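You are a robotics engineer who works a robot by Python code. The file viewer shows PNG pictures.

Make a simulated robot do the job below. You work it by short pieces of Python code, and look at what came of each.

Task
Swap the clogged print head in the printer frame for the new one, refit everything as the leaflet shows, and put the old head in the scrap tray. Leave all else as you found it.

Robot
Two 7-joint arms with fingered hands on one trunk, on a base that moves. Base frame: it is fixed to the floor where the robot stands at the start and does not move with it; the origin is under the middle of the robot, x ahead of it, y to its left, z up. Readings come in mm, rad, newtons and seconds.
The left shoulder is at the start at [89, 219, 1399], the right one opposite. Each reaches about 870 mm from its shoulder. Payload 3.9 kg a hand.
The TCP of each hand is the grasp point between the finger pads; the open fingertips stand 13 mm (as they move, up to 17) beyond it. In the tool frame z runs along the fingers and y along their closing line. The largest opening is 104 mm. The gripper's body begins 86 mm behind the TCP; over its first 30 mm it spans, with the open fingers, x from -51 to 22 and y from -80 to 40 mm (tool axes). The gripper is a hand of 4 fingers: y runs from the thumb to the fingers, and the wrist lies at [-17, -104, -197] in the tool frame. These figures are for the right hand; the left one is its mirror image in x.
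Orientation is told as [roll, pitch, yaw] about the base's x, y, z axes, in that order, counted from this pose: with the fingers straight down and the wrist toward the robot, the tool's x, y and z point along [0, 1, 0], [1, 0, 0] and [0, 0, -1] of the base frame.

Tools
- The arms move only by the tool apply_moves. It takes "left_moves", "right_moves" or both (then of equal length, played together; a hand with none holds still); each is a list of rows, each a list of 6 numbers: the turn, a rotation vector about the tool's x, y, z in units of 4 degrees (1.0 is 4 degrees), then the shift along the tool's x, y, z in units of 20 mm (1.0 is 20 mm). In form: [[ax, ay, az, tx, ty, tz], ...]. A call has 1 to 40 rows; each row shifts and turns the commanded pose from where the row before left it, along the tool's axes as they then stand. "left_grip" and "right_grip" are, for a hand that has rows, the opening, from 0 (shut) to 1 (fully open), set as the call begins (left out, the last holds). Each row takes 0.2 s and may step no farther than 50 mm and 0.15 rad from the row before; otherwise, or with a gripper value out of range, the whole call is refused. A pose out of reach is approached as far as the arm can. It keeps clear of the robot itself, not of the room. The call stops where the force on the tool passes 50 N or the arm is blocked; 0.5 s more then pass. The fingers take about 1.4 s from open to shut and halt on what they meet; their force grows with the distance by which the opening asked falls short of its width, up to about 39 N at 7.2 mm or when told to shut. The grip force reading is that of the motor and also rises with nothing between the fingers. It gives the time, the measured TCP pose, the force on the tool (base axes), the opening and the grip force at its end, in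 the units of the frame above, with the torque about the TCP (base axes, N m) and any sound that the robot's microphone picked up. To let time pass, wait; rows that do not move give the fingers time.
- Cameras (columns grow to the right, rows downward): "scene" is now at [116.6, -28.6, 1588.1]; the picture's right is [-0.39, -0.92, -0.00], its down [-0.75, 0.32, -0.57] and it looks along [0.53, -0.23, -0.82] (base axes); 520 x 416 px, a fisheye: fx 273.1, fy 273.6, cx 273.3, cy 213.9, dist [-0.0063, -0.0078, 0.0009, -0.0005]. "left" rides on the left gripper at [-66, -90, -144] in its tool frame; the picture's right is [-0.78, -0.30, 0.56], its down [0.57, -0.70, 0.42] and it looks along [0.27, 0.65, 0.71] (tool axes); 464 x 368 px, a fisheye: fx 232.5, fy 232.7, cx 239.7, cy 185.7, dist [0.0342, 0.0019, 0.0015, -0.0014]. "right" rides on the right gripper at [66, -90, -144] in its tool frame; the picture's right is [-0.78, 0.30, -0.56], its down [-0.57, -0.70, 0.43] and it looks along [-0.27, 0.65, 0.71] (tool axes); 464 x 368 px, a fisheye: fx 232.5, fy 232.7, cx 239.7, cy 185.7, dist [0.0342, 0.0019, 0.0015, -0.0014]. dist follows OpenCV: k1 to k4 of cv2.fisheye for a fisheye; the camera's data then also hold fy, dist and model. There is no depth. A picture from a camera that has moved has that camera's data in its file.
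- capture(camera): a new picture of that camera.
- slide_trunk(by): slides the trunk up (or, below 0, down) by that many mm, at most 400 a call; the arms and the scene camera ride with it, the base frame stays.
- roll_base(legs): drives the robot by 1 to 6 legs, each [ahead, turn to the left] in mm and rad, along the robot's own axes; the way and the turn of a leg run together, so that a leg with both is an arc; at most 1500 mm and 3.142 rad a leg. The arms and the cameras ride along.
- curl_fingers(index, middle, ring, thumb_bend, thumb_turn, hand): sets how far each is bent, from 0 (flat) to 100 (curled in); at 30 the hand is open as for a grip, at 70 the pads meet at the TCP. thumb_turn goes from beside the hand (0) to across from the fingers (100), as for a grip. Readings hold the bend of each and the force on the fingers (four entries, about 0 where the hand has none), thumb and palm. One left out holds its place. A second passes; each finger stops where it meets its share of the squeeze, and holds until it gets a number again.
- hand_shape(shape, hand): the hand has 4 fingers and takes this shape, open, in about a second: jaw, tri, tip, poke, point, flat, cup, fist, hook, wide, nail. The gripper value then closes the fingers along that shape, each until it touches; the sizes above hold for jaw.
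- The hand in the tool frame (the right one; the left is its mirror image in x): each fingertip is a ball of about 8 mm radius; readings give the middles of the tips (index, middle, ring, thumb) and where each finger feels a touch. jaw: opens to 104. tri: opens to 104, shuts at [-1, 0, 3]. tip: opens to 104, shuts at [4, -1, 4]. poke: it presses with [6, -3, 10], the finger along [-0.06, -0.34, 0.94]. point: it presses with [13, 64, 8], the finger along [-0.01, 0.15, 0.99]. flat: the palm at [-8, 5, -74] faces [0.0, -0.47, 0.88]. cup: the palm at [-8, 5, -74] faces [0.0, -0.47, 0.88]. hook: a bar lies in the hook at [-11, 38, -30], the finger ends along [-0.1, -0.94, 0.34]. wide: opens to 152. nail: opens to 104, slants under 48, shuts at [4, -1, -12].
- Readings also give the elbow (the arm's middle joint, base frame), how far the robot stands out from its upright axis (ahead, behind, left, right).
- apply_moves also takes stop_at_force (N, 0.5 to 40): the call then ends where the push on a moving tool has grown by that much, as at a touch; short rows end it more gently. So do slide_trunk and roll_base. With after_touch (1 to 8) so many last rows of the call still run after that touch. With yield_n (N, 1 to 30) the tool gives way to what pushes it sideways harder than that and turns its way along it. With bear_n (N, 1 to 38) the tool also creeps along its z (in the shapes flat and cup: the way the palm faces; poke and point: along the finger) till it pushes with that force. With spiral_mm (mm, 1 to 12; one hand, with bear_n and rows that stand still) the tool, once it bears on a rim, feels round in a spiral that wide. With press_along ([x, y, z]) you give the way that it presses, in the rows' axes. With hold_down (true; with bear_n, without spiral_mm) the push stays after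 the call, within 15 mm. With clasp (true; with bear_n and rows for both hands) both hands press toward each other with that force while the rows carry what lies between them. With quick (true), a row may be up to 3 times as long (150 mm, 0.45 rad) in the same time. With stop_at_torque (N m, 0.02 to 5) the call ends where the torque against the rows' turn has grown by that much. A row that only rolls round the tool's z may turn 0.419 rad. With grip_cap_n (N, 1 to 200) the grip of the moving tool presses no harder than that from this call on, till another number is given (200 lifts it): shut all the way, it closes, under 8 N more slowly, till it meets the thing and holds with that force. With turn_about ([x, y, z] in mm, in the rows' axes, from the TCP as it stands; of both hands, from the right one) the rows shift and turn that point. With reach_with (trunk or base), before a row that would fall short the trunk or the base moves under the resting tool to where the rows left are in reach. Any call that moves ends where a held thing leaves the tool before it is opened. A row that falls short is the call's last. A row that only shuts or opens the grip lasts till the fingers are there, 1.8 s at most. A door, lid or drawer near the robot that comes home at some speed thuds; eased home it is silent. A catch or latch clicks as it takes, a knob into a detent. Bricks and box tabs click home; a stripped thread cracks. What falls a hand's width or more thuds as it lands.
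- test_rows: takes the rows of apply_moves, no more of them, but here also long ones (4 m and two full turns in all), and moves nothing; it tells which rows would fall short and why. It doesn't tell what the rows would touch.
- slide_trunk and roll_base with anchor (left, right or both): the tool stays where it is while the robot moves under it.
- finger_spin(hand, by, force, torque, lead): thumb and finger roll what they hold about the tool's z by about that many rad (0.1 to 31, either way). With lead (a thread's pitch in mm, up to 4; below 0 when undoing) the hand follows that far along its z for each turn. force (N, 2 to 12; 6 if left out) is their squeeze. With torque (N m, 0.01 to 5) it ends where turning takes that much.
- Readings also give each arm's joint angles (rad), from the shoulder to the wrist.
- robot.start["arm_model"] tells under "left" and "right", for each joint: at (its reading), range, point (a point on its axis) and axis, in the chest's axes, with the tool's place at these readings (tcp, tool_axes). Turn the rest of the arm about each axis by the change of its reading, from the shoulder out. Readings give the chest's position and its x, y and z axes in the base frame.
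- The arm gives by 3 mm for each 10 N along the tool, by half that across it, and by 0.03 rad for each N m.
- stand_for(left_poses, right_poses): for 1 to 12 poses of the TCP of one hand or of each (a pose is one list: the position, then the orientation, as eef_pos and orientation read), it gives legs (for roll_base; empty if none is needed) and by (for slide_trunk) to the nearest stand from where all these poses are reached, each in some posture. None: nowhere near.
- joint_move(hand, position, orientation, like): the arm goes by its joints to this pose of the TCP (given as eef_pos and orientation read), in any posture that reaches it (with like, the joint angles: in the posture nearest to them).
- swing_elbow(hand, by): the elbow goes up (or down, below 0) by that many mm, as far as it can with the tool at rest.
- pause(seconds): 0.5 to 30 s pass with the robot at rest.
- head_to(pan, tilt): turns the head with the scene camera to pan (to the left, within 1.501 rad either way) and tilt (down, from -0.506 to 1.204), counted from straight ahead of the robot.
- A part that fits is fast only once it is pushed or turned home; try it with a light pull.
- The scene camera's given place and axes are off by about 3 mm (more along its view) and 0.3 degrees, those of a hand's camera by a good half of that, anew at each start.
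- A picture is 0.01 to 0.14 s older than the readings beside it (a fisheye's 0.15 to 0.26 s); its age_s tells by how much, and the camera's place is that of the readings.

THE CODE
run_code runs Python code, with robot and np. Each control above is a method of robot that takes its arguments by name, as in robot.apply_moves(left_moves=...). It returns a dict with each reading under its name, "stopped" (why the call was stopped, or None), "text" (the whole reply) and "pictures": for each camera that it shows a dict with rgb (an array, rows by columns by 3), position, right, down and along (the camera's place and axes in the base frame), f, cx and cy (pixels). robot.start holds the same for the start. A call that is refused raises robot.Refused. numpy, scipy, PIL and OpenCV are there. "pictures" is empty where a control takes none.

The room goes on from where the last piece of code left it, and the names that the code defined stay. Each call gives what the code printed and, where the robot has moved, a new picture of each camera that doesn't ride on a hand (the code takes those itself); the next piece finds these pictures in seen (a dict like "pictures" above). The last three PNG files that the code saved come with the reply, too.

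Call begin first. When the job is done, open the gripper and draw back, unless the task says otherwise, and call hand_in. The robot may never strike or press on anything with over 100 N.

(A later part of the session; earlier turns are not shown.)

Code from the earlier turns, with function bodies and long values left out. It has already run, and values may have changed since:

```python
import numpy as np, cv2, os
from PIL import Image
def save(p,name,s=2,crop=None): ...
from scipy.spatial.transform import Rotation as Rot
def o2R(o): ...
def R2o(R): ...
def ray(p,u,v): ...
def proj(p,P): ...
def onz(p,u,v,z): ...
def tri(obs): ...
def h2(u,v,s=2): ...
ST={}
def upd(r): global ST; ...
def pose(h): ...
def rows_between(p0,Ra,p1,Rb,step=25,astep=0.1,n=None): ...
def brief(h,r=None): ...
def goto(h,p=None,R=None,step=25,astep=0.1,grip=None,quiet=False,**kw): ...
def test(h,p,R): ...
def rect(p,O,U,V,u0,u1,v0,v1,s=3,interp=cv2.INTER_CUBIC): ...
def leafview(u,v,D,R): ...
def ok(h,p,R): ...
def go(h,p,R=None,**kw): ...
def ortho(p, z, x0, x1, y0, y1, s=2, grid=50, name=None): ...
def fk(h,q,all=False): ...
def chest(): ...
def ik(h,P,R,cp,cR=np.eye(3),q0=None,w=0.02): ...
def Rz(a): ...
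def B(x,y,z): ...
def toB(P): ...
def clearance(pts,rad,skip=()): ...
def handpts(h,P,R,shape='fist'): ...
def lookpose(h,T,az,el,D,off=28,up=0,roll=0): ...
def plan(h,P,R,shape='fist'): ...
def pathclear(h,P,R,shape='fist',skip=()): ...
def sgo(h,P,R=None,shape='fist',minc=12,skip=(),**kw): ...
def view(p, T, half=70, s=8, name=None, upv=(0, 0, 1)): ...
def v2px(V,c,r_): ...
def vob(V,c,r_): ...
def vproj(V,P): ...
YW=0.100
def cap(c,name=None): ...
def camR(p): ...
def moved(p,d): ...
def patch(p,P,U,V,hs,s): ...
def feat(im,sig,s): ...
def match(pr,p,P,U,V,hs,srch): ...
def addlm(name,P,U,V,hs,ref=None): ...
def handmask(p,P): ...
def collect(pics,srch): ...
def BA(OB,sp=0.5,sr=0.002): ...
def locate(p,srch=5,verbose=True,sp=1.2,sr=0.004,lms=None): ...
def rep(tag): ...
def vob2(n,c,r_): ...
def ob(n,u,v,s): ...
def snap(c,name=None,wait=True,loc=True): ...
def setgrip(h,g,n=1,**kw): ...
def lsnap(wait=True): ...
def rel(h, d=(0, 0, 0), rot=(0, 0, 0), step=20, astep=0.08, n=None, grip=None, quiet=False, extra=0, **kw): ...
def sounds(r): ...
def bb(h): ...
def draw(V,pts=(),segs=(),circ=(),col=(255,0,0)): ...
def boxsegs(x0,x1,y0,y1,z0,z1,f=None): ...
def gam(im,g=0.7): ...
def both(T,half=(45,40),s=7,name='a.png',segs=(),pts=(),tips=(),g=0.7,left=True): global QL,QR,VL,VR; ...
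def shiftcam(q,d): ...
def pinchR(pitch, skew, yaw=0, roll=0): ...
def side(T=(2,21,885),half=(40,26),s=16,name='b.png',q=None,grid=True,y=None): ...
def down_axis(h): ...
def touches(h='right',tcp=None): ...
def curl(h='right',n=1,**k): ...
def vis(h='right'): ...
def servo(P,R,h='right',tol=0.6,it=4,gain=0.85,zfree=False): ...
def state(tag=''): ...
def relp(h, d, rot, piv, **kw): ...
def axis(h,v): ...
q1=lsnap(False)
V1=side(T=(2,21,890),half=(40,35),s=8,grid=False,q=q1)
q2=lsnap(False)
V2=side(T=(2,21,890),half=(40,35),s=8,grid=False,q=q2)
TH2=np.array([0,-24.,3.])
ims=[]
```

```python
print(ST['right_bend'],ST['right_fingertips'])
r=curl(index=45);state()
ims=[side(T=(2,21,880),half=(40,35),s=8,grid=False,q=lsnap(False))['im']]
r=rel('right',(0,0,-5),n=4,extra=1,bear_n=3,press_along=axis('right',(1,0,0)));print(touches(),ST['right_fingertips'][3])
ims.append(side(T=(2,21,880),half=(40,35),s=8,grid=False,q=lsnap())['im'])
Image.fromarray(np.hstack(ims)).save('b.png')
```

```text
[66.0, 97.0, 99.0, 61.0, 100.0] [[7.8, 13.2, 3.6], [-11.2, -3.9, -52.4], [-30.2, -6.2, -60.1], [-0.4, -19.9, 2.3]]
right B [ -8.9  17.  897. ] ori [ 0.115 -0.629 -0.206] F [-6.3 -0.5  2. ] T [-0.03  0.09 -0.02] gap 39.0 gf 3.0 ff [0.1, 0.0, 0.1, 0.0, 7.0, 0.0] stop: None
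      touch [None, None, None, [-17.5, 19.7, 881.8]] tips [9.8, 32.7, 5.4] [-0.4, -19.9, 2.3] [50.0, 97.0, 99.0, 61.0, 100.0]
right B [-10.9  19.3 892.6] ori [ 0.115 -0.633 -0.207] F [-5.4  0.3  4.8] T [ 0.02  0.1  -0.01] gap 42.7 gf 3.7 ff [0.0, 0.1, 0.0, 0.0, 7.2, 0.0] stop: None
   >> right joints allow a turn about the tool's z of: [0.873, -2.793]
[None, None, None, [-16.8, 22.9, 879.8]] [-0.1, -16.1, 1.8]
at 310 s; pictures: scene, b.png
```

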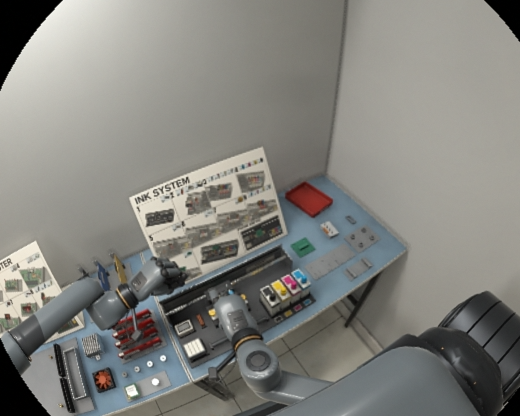

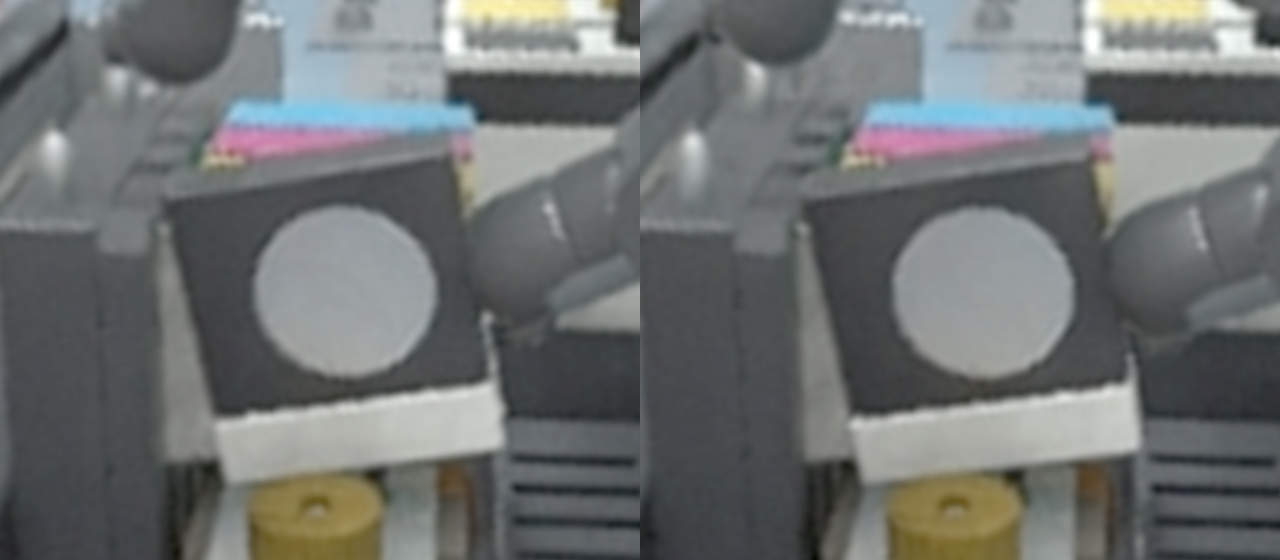

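```python
print(ST['right_bend'])
r=curl(thumb_bend=ST['right_bend'][3]-1.5);state()
ims=[side(T=(2,21,880),half=(40,35),s=8,grid=False,q=lsnap(False))['im']]
r=rel('right',(0,0,-5),n=4,extra=1,bear_n=2,press_along=axis('right',(1,0,0)));print(touches(),ST['right_fingertips'][3])
ims.append(side(T=(2,21,880),half=(40,35),s=8,grid=False,q=lsnap())['im'])
Image.fromarray(np.hstack(ims)).save('b.png')
```

```text
[45.0, 97.0, 99.0, 62.0, 100.0]
right B [ -8.1  18.4 891.2] ori [ 0.116 -0.634 -0.21 ] F [ 0.   0.3 -0.8] T [0.02 0.01 0.02] gap 47.0 gf 0.3 ff [0.0, 0.0, 0.0, 0.1, 0.5, 0.0] stop: None
      touch [None, None, None, [-14.8, 21.6, 875.7]] tips [10.4, 40.2, 4.3] [-1.5, -21.1, 3.4] [45.0, 97.0, 99.0, 54.0, 100.0]
right B [ -6.7  17.9 885.3] ori [ 0.115 -0.632 -0.207] F [-2.2  0.8 -0.1] T [0.04 0.04 0.  ] gap 47.4 gf 0.9 ff [0.0, 0.1, 0.0, 0.1, 1.8, 0.1] stop: None
   >> right joints allow a turn about the tool's z of: [0.873, -2.793]
[None, None, None, [-14.4, 20.5, 871.0]] [-1.5, -21.1, 3.4]
at 313 s; pictures: scene, b.png
```

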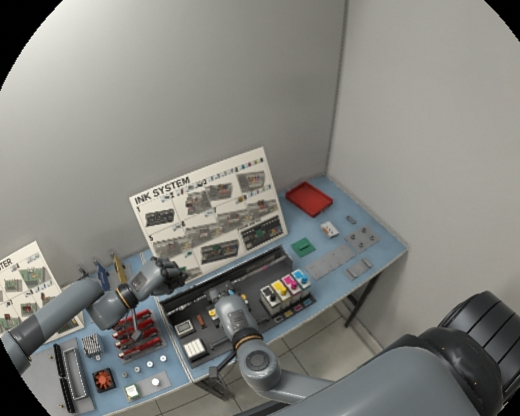

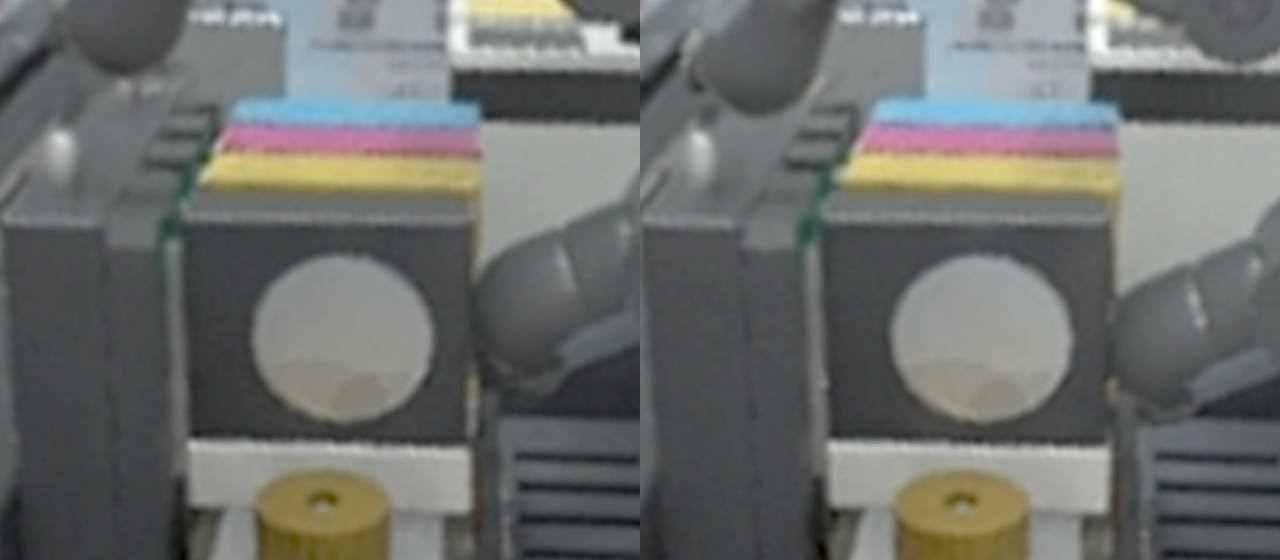

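```python
r=curl(index=22);r=upd(robot.pause(seconds=1))
for i in range(3):
    r=rel('right',(0,0,-4),n=4,extra=2,bear_n=5,press_along=axis('right',(1,0,0)),quiet=True);bb('right');print(touches())
ims=[side(T=(2,21,880),half=(40,40),s=5,grid=False,q=lsnap(False))['im']]
for i in range(4):
    r=rel('right',(0,0,4.5),n=4,extra=2,bear_n=3.5,press_along=axis('right',(1,0,0)),quiet=True);bb('right');print(touches())
    ims.append(side(T=(2,21,880),half=(40,40),s=5,grid=False,q=lsnap(False))['im'])
Image.fromarray(np.vstack([np.hstack(ims[:3]),np.hstack(ims[3:]+[ims[0]*0])])).save('b.png')
```

```text
right B [ -6.4  19.4 882. ] ori [ 0.116 -0.631 -0.208] F [-4.6  0.6  2.3] T [0.01 0.08 0.04] gap 71.4 gf 2.3 ff [0.0, 0.1, 0.0, 0.0, 4.5, 0.0] stop: None
[None, None, None, [-15.2, 21.7, 866.7]]
right B [ -6.1  19.4 879.4] ori [ 0.116 -0.631 -0.207] F [-5.   0.1  2.8] T [0.   0.12 0.02] gap 77.1 gf 3.0 ff [0.0, 0.0, 0.1, 0.0, 5.0, 0.0] stop: None
[None, None, None, [-14.3, 22.1, 863.7]]
right B [ -6.8  17.9 873. ] ori [ 0.116 -0.627 -0.208] F [-5.3  0.5  3. ] T [0.04 0.11 0.02] gap 77.1 gf 2.5 ff [0.0, 0.0, 0.1, 0.0, 4.8, 0.1] stop: None
[None, None, None, [-14.9, 20.7, 858.1]]
right B [ -6.4  16.6 876.8] ori [ 0.117 -0.627 -0.209] F [-4.4  0.3  0.7] T [-0.    0.07 -0.02] gap 79.5 gf 2.7 ff [0.1, 0.0, 0.0, 0.0, 4.1, 0.0] stop: None
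[None, None, None, [-16.8, 20.5, 860.2]]
right B [ -5.8  18.4 882.4] ori [ 0.116 -0.628 -0.207] F [-2.6 -0.2 -1.3] T [-0.01  0.01  0.03] gap 80.7 gf 1.2 ff [0.0, 0.0, 0.0, 0.0, 2.8, 0.1] stop: None
[None, None, None, [-16.7, 21.3, 864.7]]
right B [ -4.6  17.1 885.2] ori [ 0.116 -0.627 -0.21 ] F [-4.   0.3 -1.6] T [-0.    0.05 -0.01] gap 81.5 gf 1.5 ff [0.0, 0.0, 0.1, 0.0, 3.1, 0.1] stop: None
[None, None, None, [-15.6, 20.9, 867.1]]
right B [ -4.   17.  890.2] ori [ 0.114 -0.627 -0.207] F [-3.5 -0.7 -2.8] T [0.01 0.06 0.01] gap 82.1 gf 2.0 ff [0.0, 0.0, 0.1, 0.1, 3.7, 0.0] stop: None
[None, None, None, [-16.1, 19.2, 870.7]]
at 325 s; pictures: scene, b.png
```

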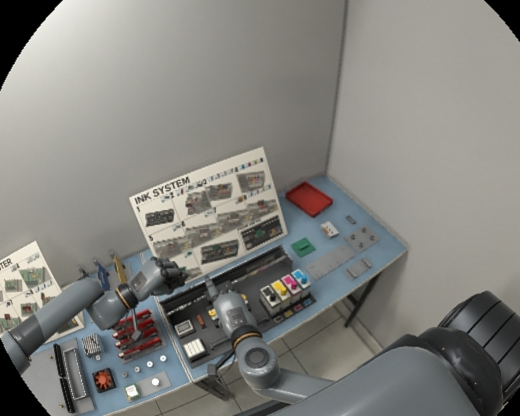

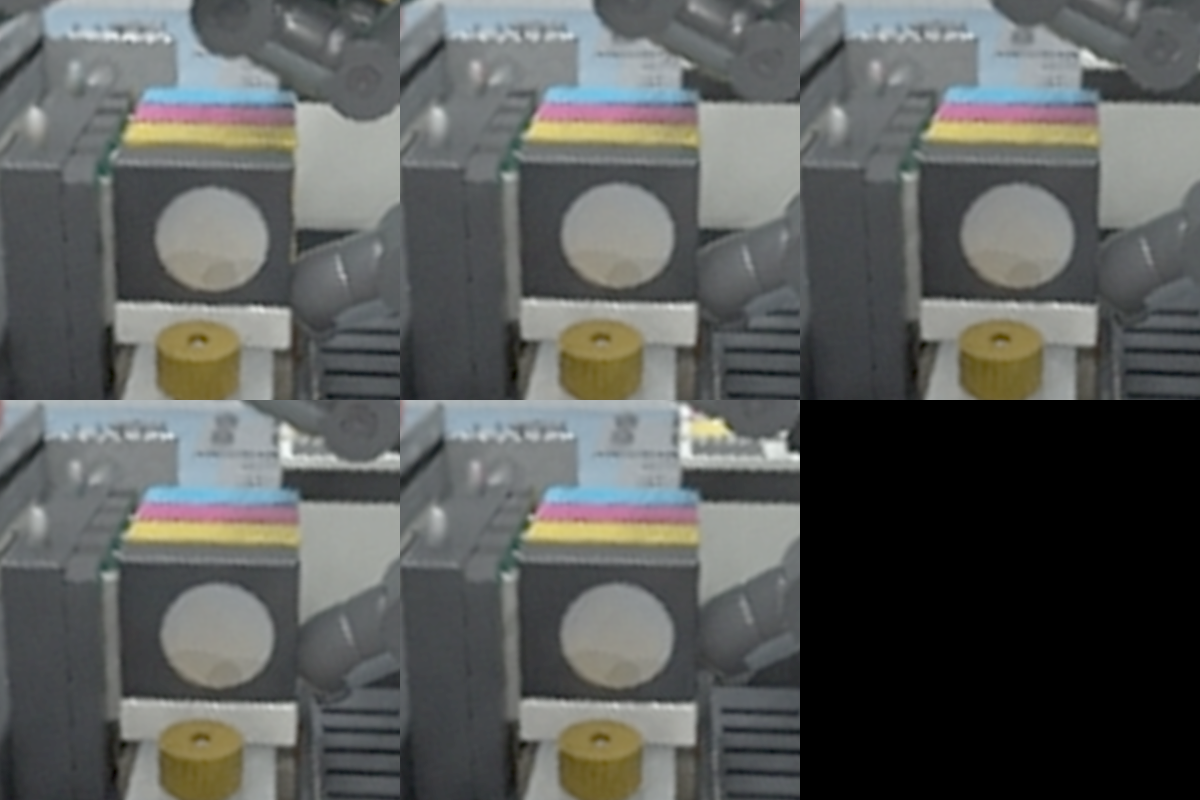

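```python
def heard(r): return [l for l in r['text'].split('\n') if l.startswith('heard')]
rel('right',(-4,1,0),quiet=True);rel('right',(0,0,-14),quiet=True,step=5)
r=rel('right',(3,0,0),n=2,extra=3,bear_n=6,press_along=axis('right',(1,0,0)),quiet=True);bb('right');print(touches())
r=rel('right',(0,0,0),n=2,extra=3,bear_n=10,press_along=axis('right',(1,0,0)),quiet=True);bb('right');print(touches())
for i in range(5):
    r=rel('right',(0,0,2),n=2,extra=2,bear_n=10,press_along=axis('right',(1,0,0)),quiet=True);bb('right');print(touches(),heard(r))
    if heard(r):break
side(T=(2,21,880),half=(40,40),s=10,grid=False,q=lsnap(False));
```

```text
right B [ -8.   19.1 879.4] ori [ 0.117 -0.629 -0.205] F [-4.8  0.2  3. ] T [ 0.01  0.07 -0.02] gap 78.3 gf 2.5 ff [0.0, 0.1, 0.0, 0.0, 4.7, 0.0] stop: None
[None, None, None, [-16.9, 22.1, 863.7]]
right B [ -4.9  18.2 879.9] ori [ 0.115 -0.625 -0.206] F [-7.9 -0.4  4.1] T [0.01 0.15 0.01] gap 80.0 gf 3.9 ff [0.0, 0.0, 0.0, 0.0, 7.3, 0.0] stop: None
[None, None, None, [-16.2, 20.1, 863.4]]
right B [ -4.2  18.5 881.5] ori [ 0.116 -0.624 -0.206] F [-8.2  0.4  2.7] T [-0.03  0.15  0.05] gap 81.1 gf 3.9 ff [0.1, 0.0, 0.0, 0.0, 7.8, 0.0] stop: None
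[None, None, None, [-15.4, 21.1, 864.4]] []
right B [ -3.1  17.5 882.6] ori [ 0.116 -0.625 -0.204] F [-8.4 -0.2  1.6] T [ 0.01  0.19 -0.01] gap 82.8 gf 3.9 ff [0.0, 0.1, 0.0, 0.0, 8.2, 0.1] stop: None
[None, None, None, [-16.9, 20.2, 863.2]] []
right B [ -0.9  18.3 884. ] ori [ 0.117 -0.623 -0.207] F [-8.2 -0.8  1.5] T [0.01 0.19 0.03] gap 84.5 gf 3.9 ff [0.0, 0.0, 0.0, 0.0, 8.6, 0.0] stop: None
[None, None, None, [-15.4, 21.6, 864.1]] []
right B [ -0.2  18.1 885.1] ori [ 0.115 -0.621 -0.206] F [-7.8  0.1 -0.8] T [0.01 0.16 0.  ] gap 85.8 gf 4.1 ff [0.0, 0.1, 0.1, 0.1, 8.2, 0.1] stop: None
[None, None, None, [-16.1, 21.6, 865.3]] []
right B [  1.2  18.2 887.2] ori [ 0.115 -0.621 -0.206] F [-9.2  1.1 -1.3] T [-0.    0.16 -0.01] gap 87.5 gf 4.6 ff [0.1, 0.0, 0.1, 0.0, 8.4, 0.0] stop: None
[None, None, None, [-15.5, 20.7, 864.9]] []
at 335 s; pictures: scene, b.png
```

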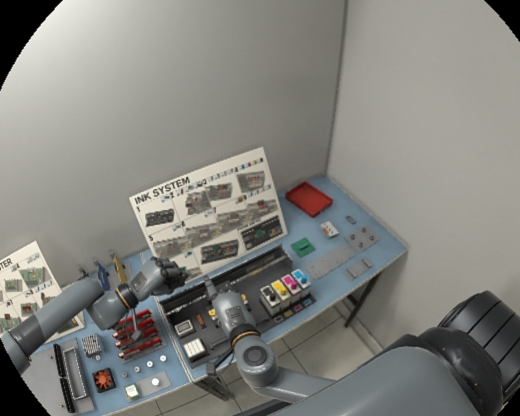

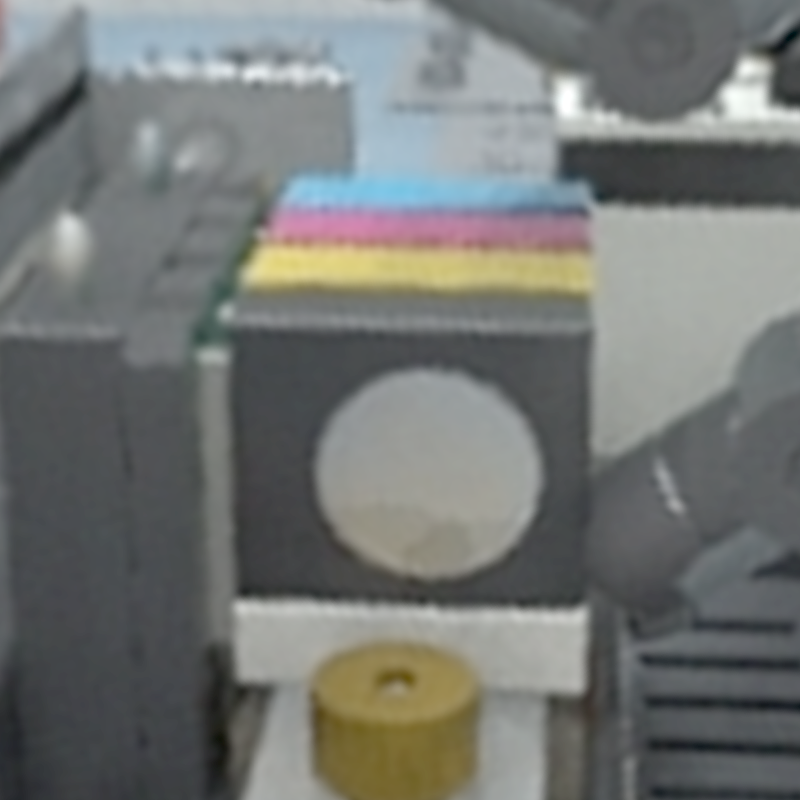

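```python
rel('right',(-5,0,-1),quiet=True);bb('right')
curl(thumb_bend=52);rel('right',(0,0,0),n=1,grip_cap_n=30,quiet=True);state()
r=rel('right',(0,0,0),n=2,extra=5,bear_n=11,press_along=axis('right',(1,0,0)),quiet=True);bb('right');print(touches())
for i in range(6):
    r=rel('right',(0,0,2),n=2,extra=2,bear_n=11,press_along=axis('right',(1,0,0)),quiet=True);bb('right');print(touches(),heard(r))
    if heard(r):break
side(T=(2,21,880),half=(40,40),s=10,grid=False,q=lsnap(False));
```

```text
right B [ -1.8  18.8 886.4] ori [ 0.117 -0.623 -0.207] F [-4.7  0.5 -2.3] T [-0.    0.07  0.01] gap 84.8 gf 2.2 ff [0.0, 0.0, 0.1, 0.0, 4.5, 0.1] stop: None
right B [  0.1  17.6 887. ] ori [ 0.116 -0.63  -0.209] F [-0.4  0.1 -0.5] T [0.03 0.02 0.  ] gap 88.8 gf 0.5 ff [0.0, 0.1, 0.0, 0.1, 0.3, 0.0] stop: None
      touch [None, None, None, [-14.0, 20.0, 866.5]] tips [13.4, 69.5, -2.2] [-2.8, -32.9, 3.3] [22.0, 97.0, 99.0, 54.0, 100.0]
right B [  4.5  16.8 888.1] ori [ 0.116 -0.622 -0.205] F [-8.5 -0.6 -0.2] T [-0.02  0.21  0.02] gap 90.1 gf 4.4 ff [0.1, 0.1, 0.0, 0.0, 8.5, 0.1] stop: None
[None, None, None, [-15.7, 20.1, 866.3]]
right B [  5.2  18.3 886. ] ori [ 0.11  -0.619 -0.204] F [-7.  -0.1 -4.3] T [0.01 0.1  0.04] gap 90.5 gf 3.4 ff [0.0, 0.1, 0.0, 0.0, 7.8, 0.0] stop: None
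[None, None, None, [-16.2, 21.1, 864.5]] []
right B [  2.5  18.2 891.2] ori [ 0.115 -0.622 -0.205] F [-10.9  -0.5   1.2] T [-0.    0.28  0.01] gap 89.0 gf 5.7 ff [0.0, 0.0, 0.0, 0.0, 11.0, 0.0] stop: None
[None, None, None, [-15.5, 21.1, 868.2]] ['heard: pop']
at 341 s; pictures: scene, b.png
```

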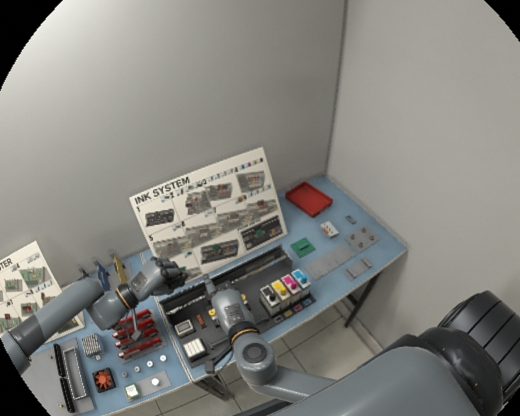

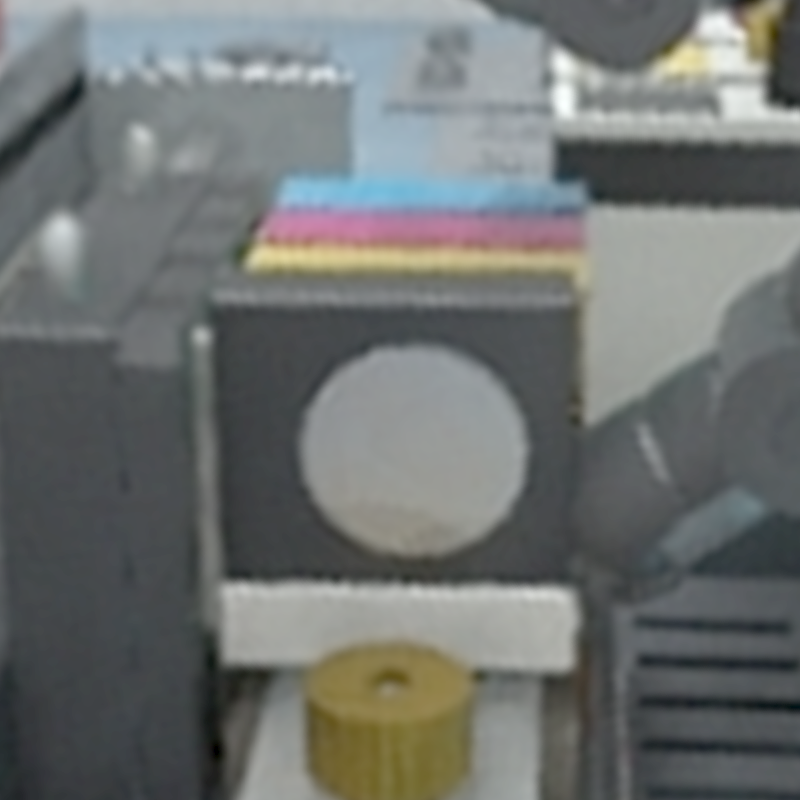

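```python
r=rel('right',(-3,0,0),n=2,extra=4,bear_n=4,press_along=axis('right',(1,0,0)),quiet=True);bb('right');print(touches(),heard(r))
ims=[side(T=(2,21,880),half=(40,40),s=5,grid=False,q=lsnap(False))['im']]
for i in range(3):
    r=rel('right',(0,0,3),n=3,extra=2,bear_n=4,press_along=axis('right',(1,0,0)),quiet=True);bb('right');print(touches(),heard(r))
    ims.append(side(T=(2,21,880),half=(40,40),s=5,grid=False,q=lsnap(False))['im'])
Image.fromarray(np.vstack([np.hstack(ims[:2]),np.hstack(ims[2:])])).save('b.png')
```

```text
right B [  0.6  18.3 890.1] ori [ 0.116 -0.626 -0.207] F [-5.8 -0.  -1. ] T [-0.    0.07  0.03] gap 86.0 gf 2.9 ff [0.0, 0.1, 0.0, 0.0, 5.8, 0.1] stop: None
[None, None, None, [-14.6, 21.0, 869.9]] []
right B [  0.1  17.1 894.5] ori [ 0.116 -0.626 -0.205] F [-4.7  0.4 -1.4] T [-0.02  0.1   0.01] gap 84.6 gf 2.3 ff [0.1, 0.0, 0.1, 0.0, 5.1, 0.1] stop: None
[None, None, None, [-14.8, 20.4, 874.8]] []
right B [ -0.2  18.1 896.4] ori [ 0.116 -0.626 -0.207] F [-5.6  0.7 -1.9] T [-0.03  0.11  0.01] gap 84.5 gf 2.6 ff [0.0, 0.1, 0.0, 0.0, 5.7, 0.0] stop: None
[None, None, None, [-15.8, 22.1, 876.8]] []
right B [ -1.5  17.8 900.6] ori [ 0.116 -0.627 -0.206] F [-4.7  0.3 -1.6] T [-0.02  0.08  0.  ] gap 84.1 gf 2.4 ff [0.0, 0.1, 0.0, 0.0, 4.6, 0.1] stop: None
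[None, None, None, [-16.1, 19.8, 880.8]] []
at 347 s; pictures: scene, b.png
```

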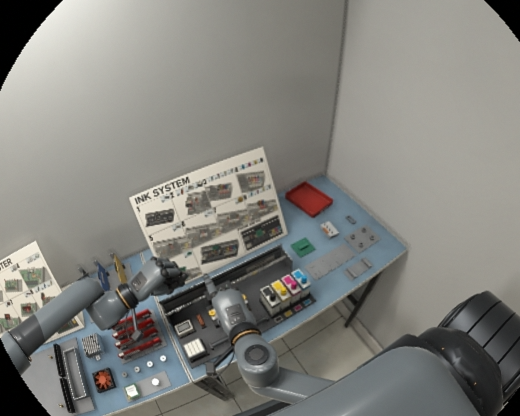

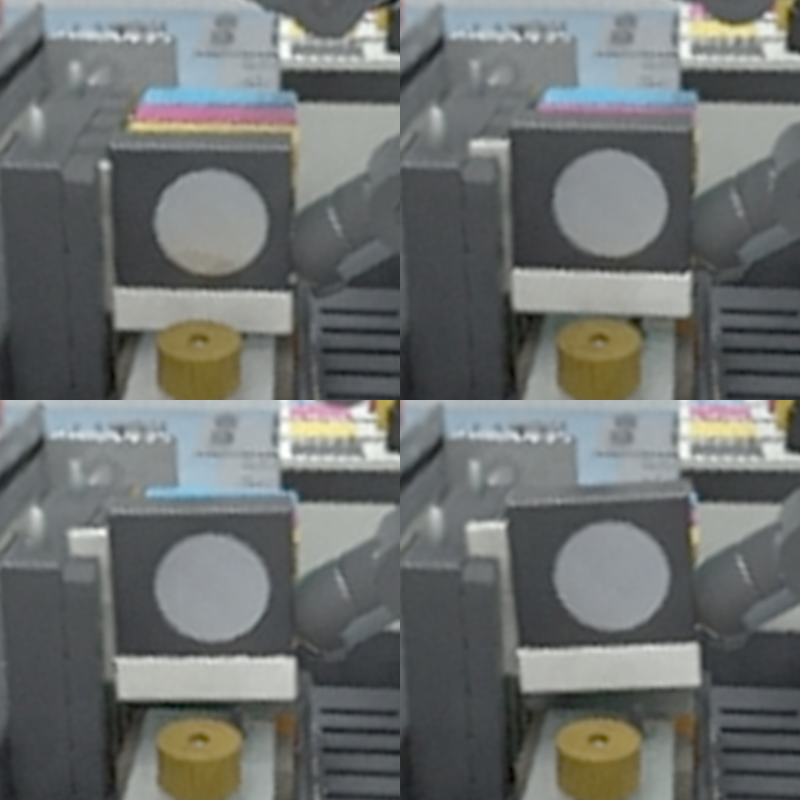

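```python
ims=[]
for i in range(4):
    r=rel('right',(0,0,-3),n=3,extra=1,bear_n=2.5,press_along=axis('right',(1,0,0)),quiet=True);bb('right');print(touches(),heard(r))
    ims.append(side(T=(2,21,880),half=(40,40),s=5,grid=False,q=lsnap(False))['im'])
Image.fromarray(np.vstack([np.hstack(ims[:2]),np.hstack(ims[2:])])).save('b.png')
```

```text
right B [ -1.7  18.7 896.5] ori [ 0.114 -0.63  -0.206] F [-4.3 -0.3 -1.5] T [-0.    0.05  0.02] gap 82.8 gf 1.8 ff [0.0, 0.0, 0.0, 0.1, 3.8, 0.0] stop: None
[None, None, None, [-15.4, 21.5, 878.1]] []
right B [ -4.   18.9 893.7] ori [ 0.114 -0.63  -0.206] F [-3.9 -0.4  0.4] T [-0.03  0.05  0.02] gap 81.2 gf 2.1 ff [0.0, 0.1, 0.0, 0.1, 3.5, 0.0] stop: None
[None, None, None, [-16.1, 22.4, 876.0]] []
right B [ -3.5  17.6 892.4] ori [ 0.118 -0.629 -0.206] F [-3.6 -0.5  0.8] T [0.01 0.06 0.03] gap 80.0 gf 1.6 ff [0.0, 0.1, 0.0, 0.0, 3.8, 0.0] stop: None
[None, None, None, [-14.1, 21.4, 875.4]] []
right B [ -5.3  18.  888.2] ori [ 0.118 -0.629 -0.206] F [-4.6 -0.  -0.4] T [-0.01  0.06  0.03] gap 76.2 gf 2.2 ff [0.0, 0.0, 0.1, 0.0, 4.3, 0.0] stop: None
[None, None, None, [-15.3, 21.7, 875.6]] []
at 351 s; pictures: scene, b.png
```

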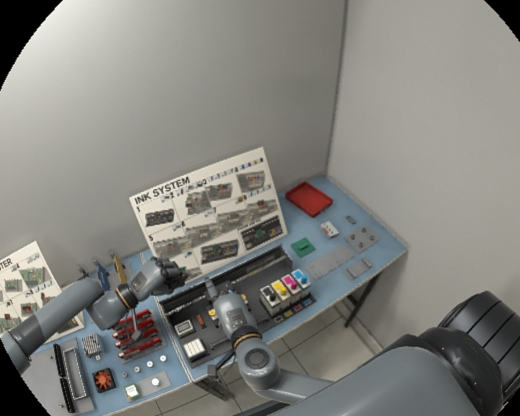

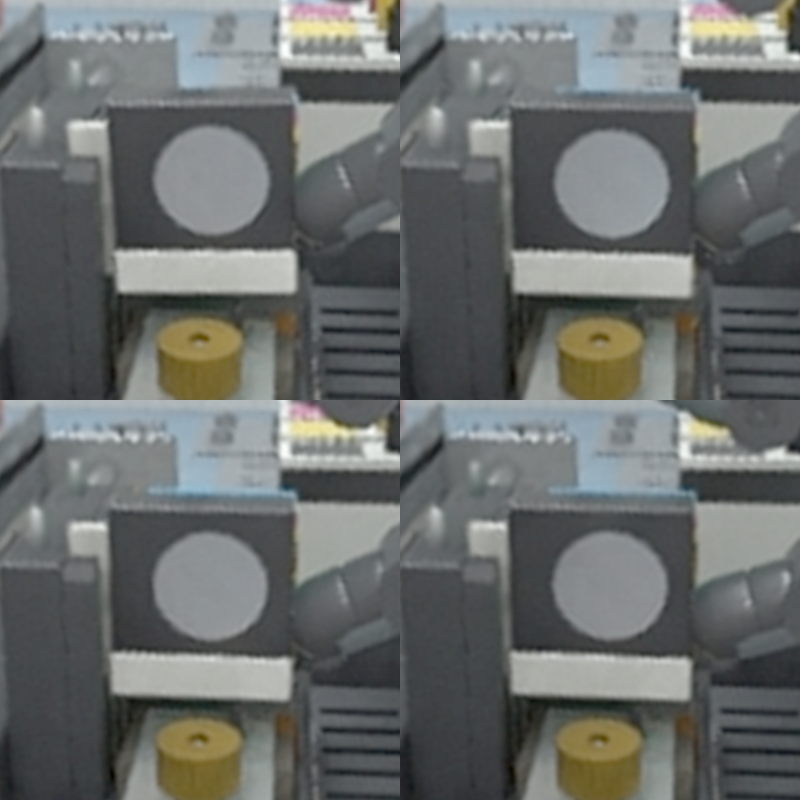

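```python
state()
ims=[]
for i in range(2):
    r=rel('right',(0,0,-3.5),n=3,extra=1,quiet=True);print(heard(r));state()
    ims.append(side(T=(2,21,880),half=(40,40),s=7,grid=False,q=lsnap(False))['im'])
Image.fromarray(np.hstack(ims)).save('b.png')
```

```text
right B [ -5.3  18.  888.1] ori [ 0.118 -0.629 -0.206] F [-4.3  0.4 -0.5] T [0.01 0.09 0.04] gap 76.1 gf 2.1 ff [0.1, 0.0, 0.0, 0.1, 4.2, 0.0] stop: None
      touch [None, None, None, [-14.4, 21.7, 875.5]] tips [13.4, 69.5, -2.2] [-0.2, -19.7, 0.5] [22.0, 97.0, 99.0, 56.0, 100.0]
[]
right B [ -5.9  17.4 886.8] ori [ 0.117 -0.628 -0.207] F [-5.  -0.2  2.2] T [-0.01  0.1   0.02] gap 74.8 gf 2.6 ff [0.1, 0.1, 0.0, 0.1, 5.0, 0.0] stop: None
      touch [None, None, None, [-14.2, 20.7, 875.9]] tips [13.4, 69.5, -2.2] [0.4, -18.7, 0.4] [22.0, 97.0, 99.0, 58.0, 100.0]
[]
right B [ -6.8  17.7 881.6] ori [ 0.117 -0.627 -0.204] F [-5.1  0.2  1.1] T [-0.    0.06  0.01] gap 75.0 gf 3.3 ff [0.1, 0.0, 0.0, 0.1, 5.9, 0.0] stop: None
      touch [None, None, None, [-16.5, 21.0, 871.2]] tips [13.4, 69.5, -2.2] [0.2, -19.7, 0.1] [22.0, 97.0, 99.0, 58.0, 100.0]
at 354 s; pictures: scene, b.png
```

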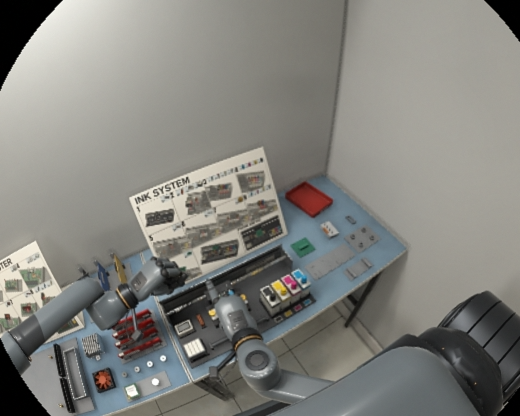

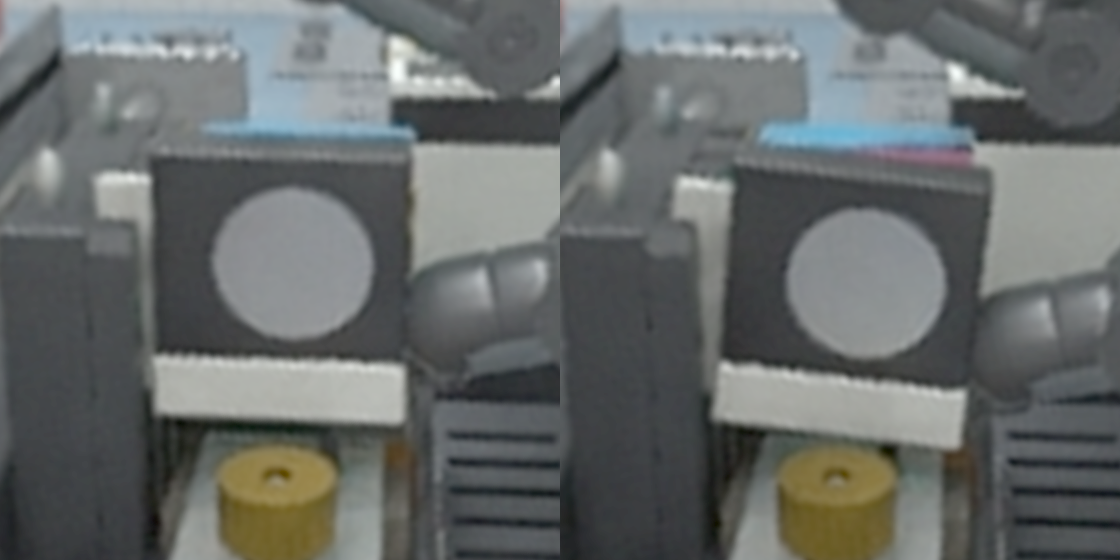

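```python
r=rel('right',(0,0,3),n=3,extra=1,quiet=True);state()
ims=[side(T=(2,21,880),half=(40,40),s=7,grid=False,q=lsnap(False))['im']]
r=curl(thumb_bend=50);print(heard(r));state()
ims.append(side(T=(2,21,880),half=(40,40),s=7,grid=False,q=lsnap(False))['im'])
Image.fromarray(np.hstack(ims)).save('b.png')
```

```text
right B [ -6.6  18.4 884. ] ori [ 0.117 -0.627 -0.206] F [-5.7 -0.8  0.5] T [-0.02  0.06  0.01] gap 74.9 gf 3.0 ff [0.1, 0.0, 0.0, 0.0, 5.2, 0.1] stop: None
      touch [None, None, None, [-15.2, 21.4, 872.8]] tips [13.4, 69.5, -2.2] [0.1, -19.1, -0.4] [22.0, 97.0, 99.0, 58.0, 100.0]
[]
right B [ -4.4  18.  884.2] ori [ 0.118 -0.631 -0.209] F [ 0.  -0.7 -0.4] T [-0.03  0.    0.03] gap 89.8 gf 0.0 ff [0.0, 0.0, 0.0, 0.1, 0.1, 0.0] stop: None
      touch [None, None, None, [-13.0, 21.0, 872.9]] tips [13.4, 69.5, -2.2] [-2.7, -34.0, 3.0] [22.0, 97.0, 99.0, 44.0, 100.0]
at 357 s; pictures: scene, b.png
```

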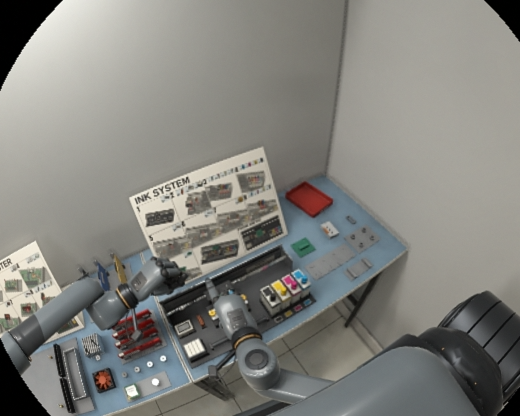

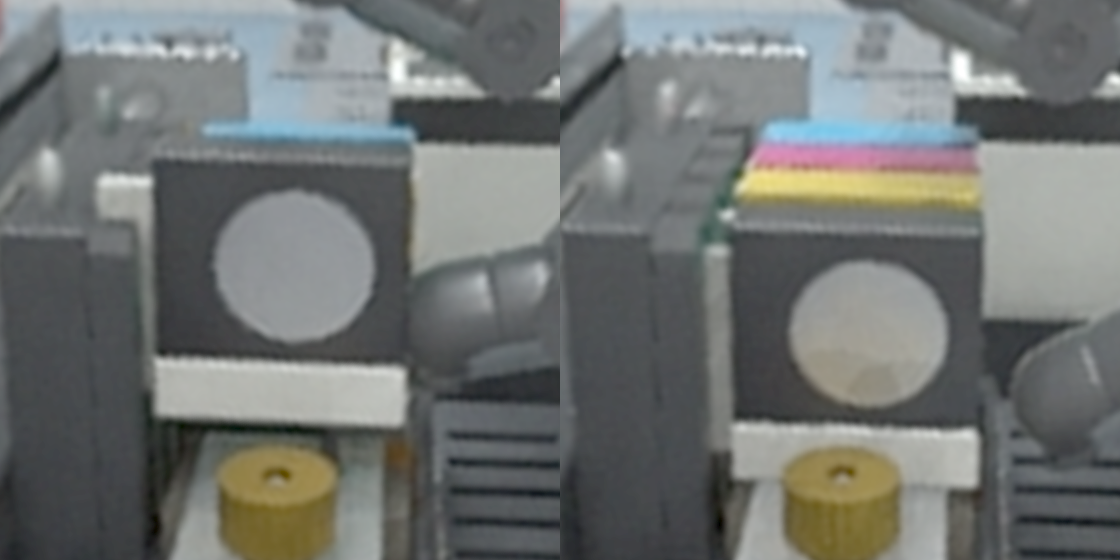

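```python
rel('right',(-3,0,40),step=10)
upd(robot.hand_shape(shape='tri',hand='right'));setgrip('right',0.35,3,grip_cap_n=14);state();print(ST['right_fingertips'])
TT=np.array([0,-28,2.8]);RV=pinchR(-0.345,-0.025)
def vpose(y0,dz=0,x=-27.5): return B(x,y0,880.3+dz)-RV@TT
goto('right',vpose(21,14),RV);goto('right',vpose(21,4),RV)
def vlook(y0,z=888):
    r=both(B(0,y0,z),half=(45,40),s=7,tips=(0,1,3),segs=[(B(27,y0,890.5),B(-18,y0,890.5)),(B(-18,y0,890.5),B(-18,y0,860))]);side(T=(2,y0,z),half=(45,32),s=12);return r
vlook(21);
```

```text
right B [ -7.1  16.9 923.9] ori [ 0.118 -0.631 -0.209] F [0.9 0.  0.7] T [-0.03 -0.04  0.01] gap 89.8 gf 0.0 ff [0.0, 0.0, 0.1, 0.0, 0.0, 0.0] stop: None
   >> right joints allow a turn about the tool's z of: [0.698, -2.967]
right B [ -7.   17.  923.8] ori [ 0.118 -0.631 -0.209] F [-0.4 -0.4  0. ] T [ 0.03  0.01 -0.02] gap 35.9 gf 0.0 ff [0.0, 0.1, 0.0, 0.1, 0.0, 0.0] stop: None
      touch [None, None, None, [-15.6, 20.0, 912.5]] tips [9.2, 25.5, 4.2] [-0.1, -27.1, 2.8] [56.0, 56.0, 95.0, 57.0, 100.0]
[[9.2, 25.5, 4.2], [-10.8, 25.6, 3.5], [-30.4, -7.1, -54.1], [-0.1, -27.1, 2.8]]
right t 363.0 pos [539.1, -41.4, 907.3] ori [-0.012, -0.343, 0.127] F [0.5, 0.1, -1.1] T [-0.05, 0.03, 0.0] gap 35.9 gf 0.0 stopped None
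right t 363.6 pos [538.9, -43.8, 895.4] ori [-0.006, -0.348, 0.124] F [-0.6, -0.1, 0.5] T [0.01, 0.02, 0.01] gap 35.9 gf 0.0 stopped None
locate right 23 near 3 med 0.18 dtcp [-0.4 -0.9  0.1] drot [-0.001  -0.0005 -0.0039]
vis tcp B [ -3.73  19.81 895.25] ori [-0.0061 -0.3463  0.0205]
tips B [[21.5, 29.5, 899.9], [21.7, 9.5, 900.7], [-28.3, 19.2, 883.4]]
at 364 s; pictures: scene, a.png, b.png
```

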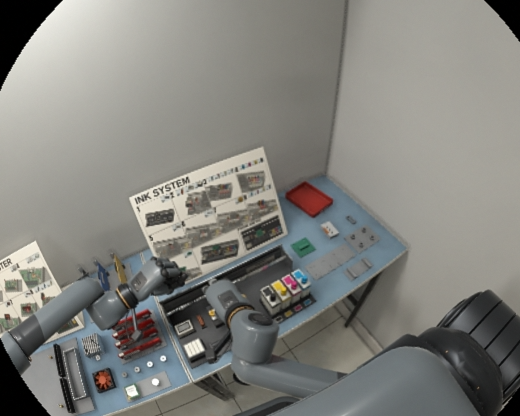

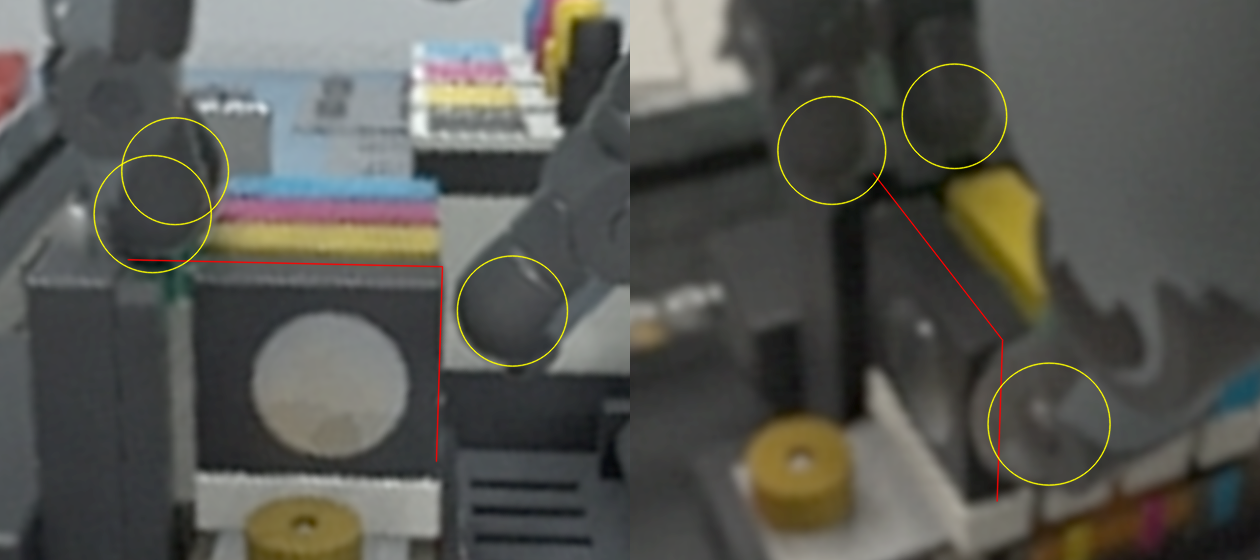

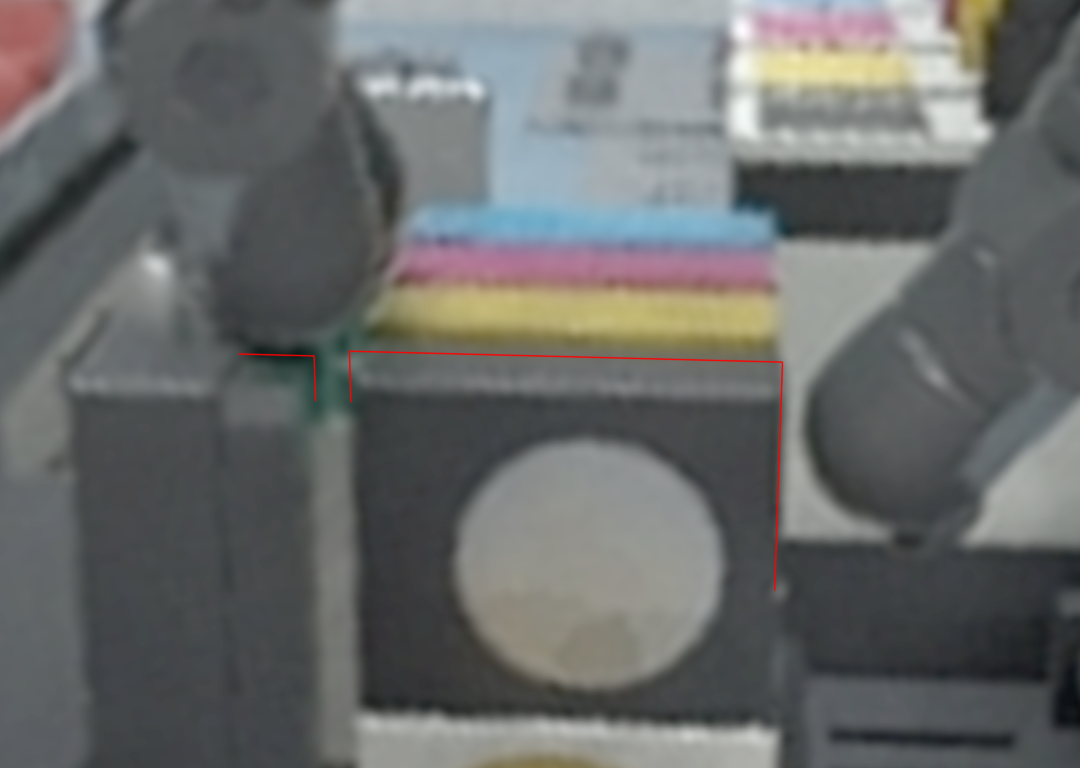

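```python
PX=lambda: axis('right',(1,0,0))
rel('right',(2,1.6,-2),quiet=True);bb('right')
r=rel('right',(1.5,0,0),n=2,extra=4,bear_n=4,press_along=PX(),quiet=True);bb('right');print(touches(),heard(r))
r=relp('right',(0,0,5.8),(0,0.115,0),TT,n=6,extra=1,bear_n=4,press_along=PX(),quiet=True);bb('right');print(touches(),heard(r))
vlook(21);
```

```text
right B [  0.   23.  894.1] ori [-0.005 -0.348  0.025] F [-0.2 -0.2  0.3] T [-0.03  0.    0.04] gap 36.0 gf 0.0 ff [0.1, 0.1, 0.0, 0.0, 0.2, 0.1] stop: None
right B [  4.1  22.1 893.9] ori [-0.005 -0.347  0.023] F [-2.3  0.  -0.6] T [ 0.05  0.06 -0.03] gap 38.5 gf 0.0 ff [0.0, 0.1, 0.1, 0.0, 2.8, 0.0] stop: None
[None, None, None, [-15.1, 21.2, 882.6]] []
right B [  5.5  23.4 896. ] ori [-0.002 -0.236  0.023] F [-1.7 -0.7  0. ] T [ 0.04 -0.01 -0.01] gap 36.5 gf 0.0 ff [0.0, 0.7, 0.1, 0.1, 1.8, 0.1] stop: None
[None, [36.1, 19.1, 896.0], None, [-14.1, 22.6, 887.4]] []
locate right 32 near 3 med 0.14 dtcp [-0.5  0.2  0.1] drot [-0.0004 -0.0004 -0.0035]
vis tcp B [  5.24  23.84 896.51] ori [-0.0024 -0.2343  0.0196]
tips B [[30.8, 33.5, 898.3], [31.2, 13.5, 899.1], [-18.9, 24.8, 887.6]]
at 369 s; pictures: scene, a.png, b.png
```

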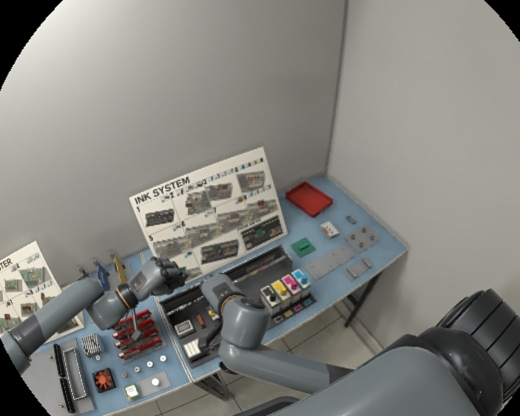

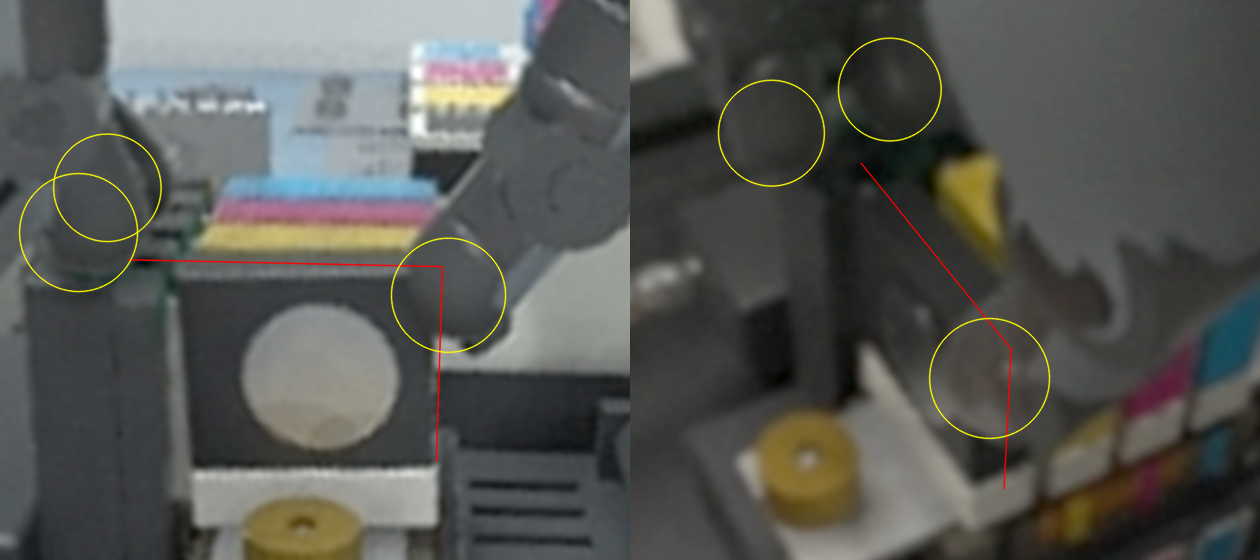

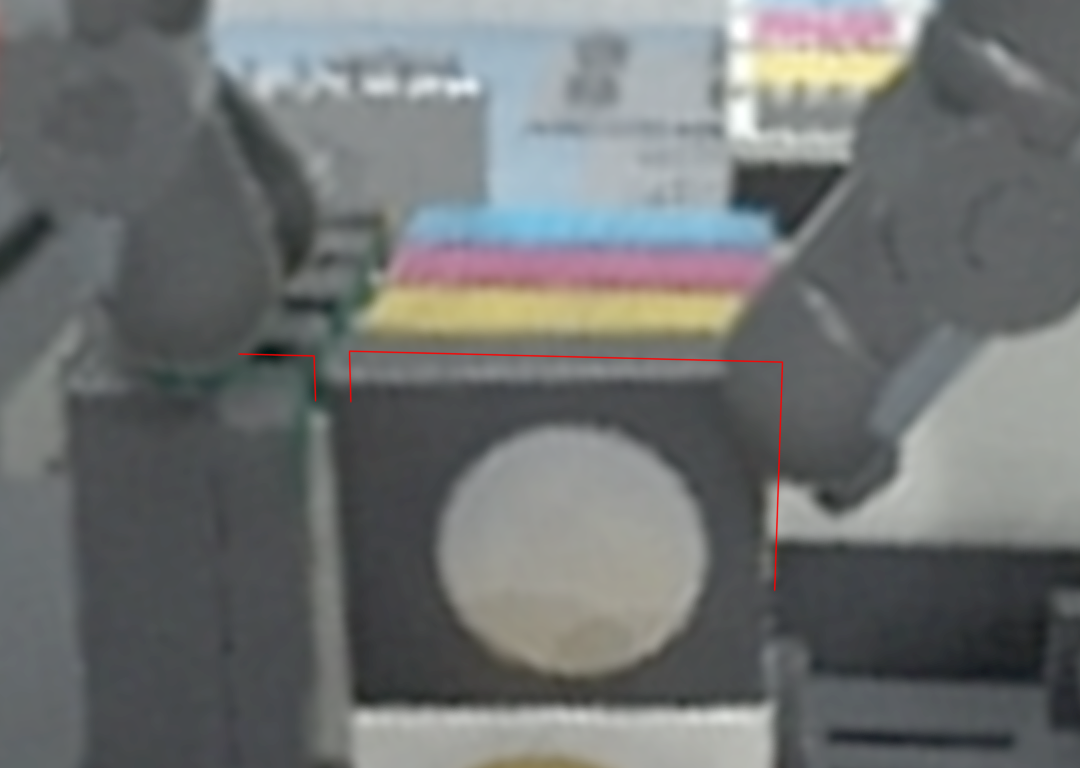

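```python
rel('right',(-8,0,1),quiet=True,step=3);rel('right',(0,-2,5),quiet=True)
RV=pinchR(-0.51,-0.025)
def vpose(y0,dz=0,x=-28): return B(x,y0,872.3+dz)-RV@TT
def tipsB(tcp=None):
    P,R=tcp or vis();return np.array([toB(P+R@np.array(ST['right_fingertips'][i])) for i in(0,1,3)]).round(1)
goto('right',vpose(21,5),RV)
P,R=vis();e=(vpose(21,0)-P)@Rz(YW);rel('right',e,Rot.from_matrix(RV@R.T).as_rotvec()@Rz(YW),quiet=True)
vlook(21);
```

```text
right t 371.3 pos [535.2, -40.2, 892.7] ori [-0.02, -0.506, 0.128] F [0.9, -0.2, 0.4] T [-0.03, -0.03, 0.01] gap 36.9 gf 0.0 stopped None
locate right 17 near 3 med 0.13 dtcp [-1.1 -0.4  0.3] drot [ 0.0014 -0.0035 -0.0028]
vis tcp B [ -6.03  20.86 889.43] ori [-0.0089 -0.5136  0.0277]
tips B [[18.0, 30.7, 898.2], [18.2, 10.7, 899.0], [-28.2, 20.2, 873.5]]
at 373 s; pictures: scene, a.png, b.png
```

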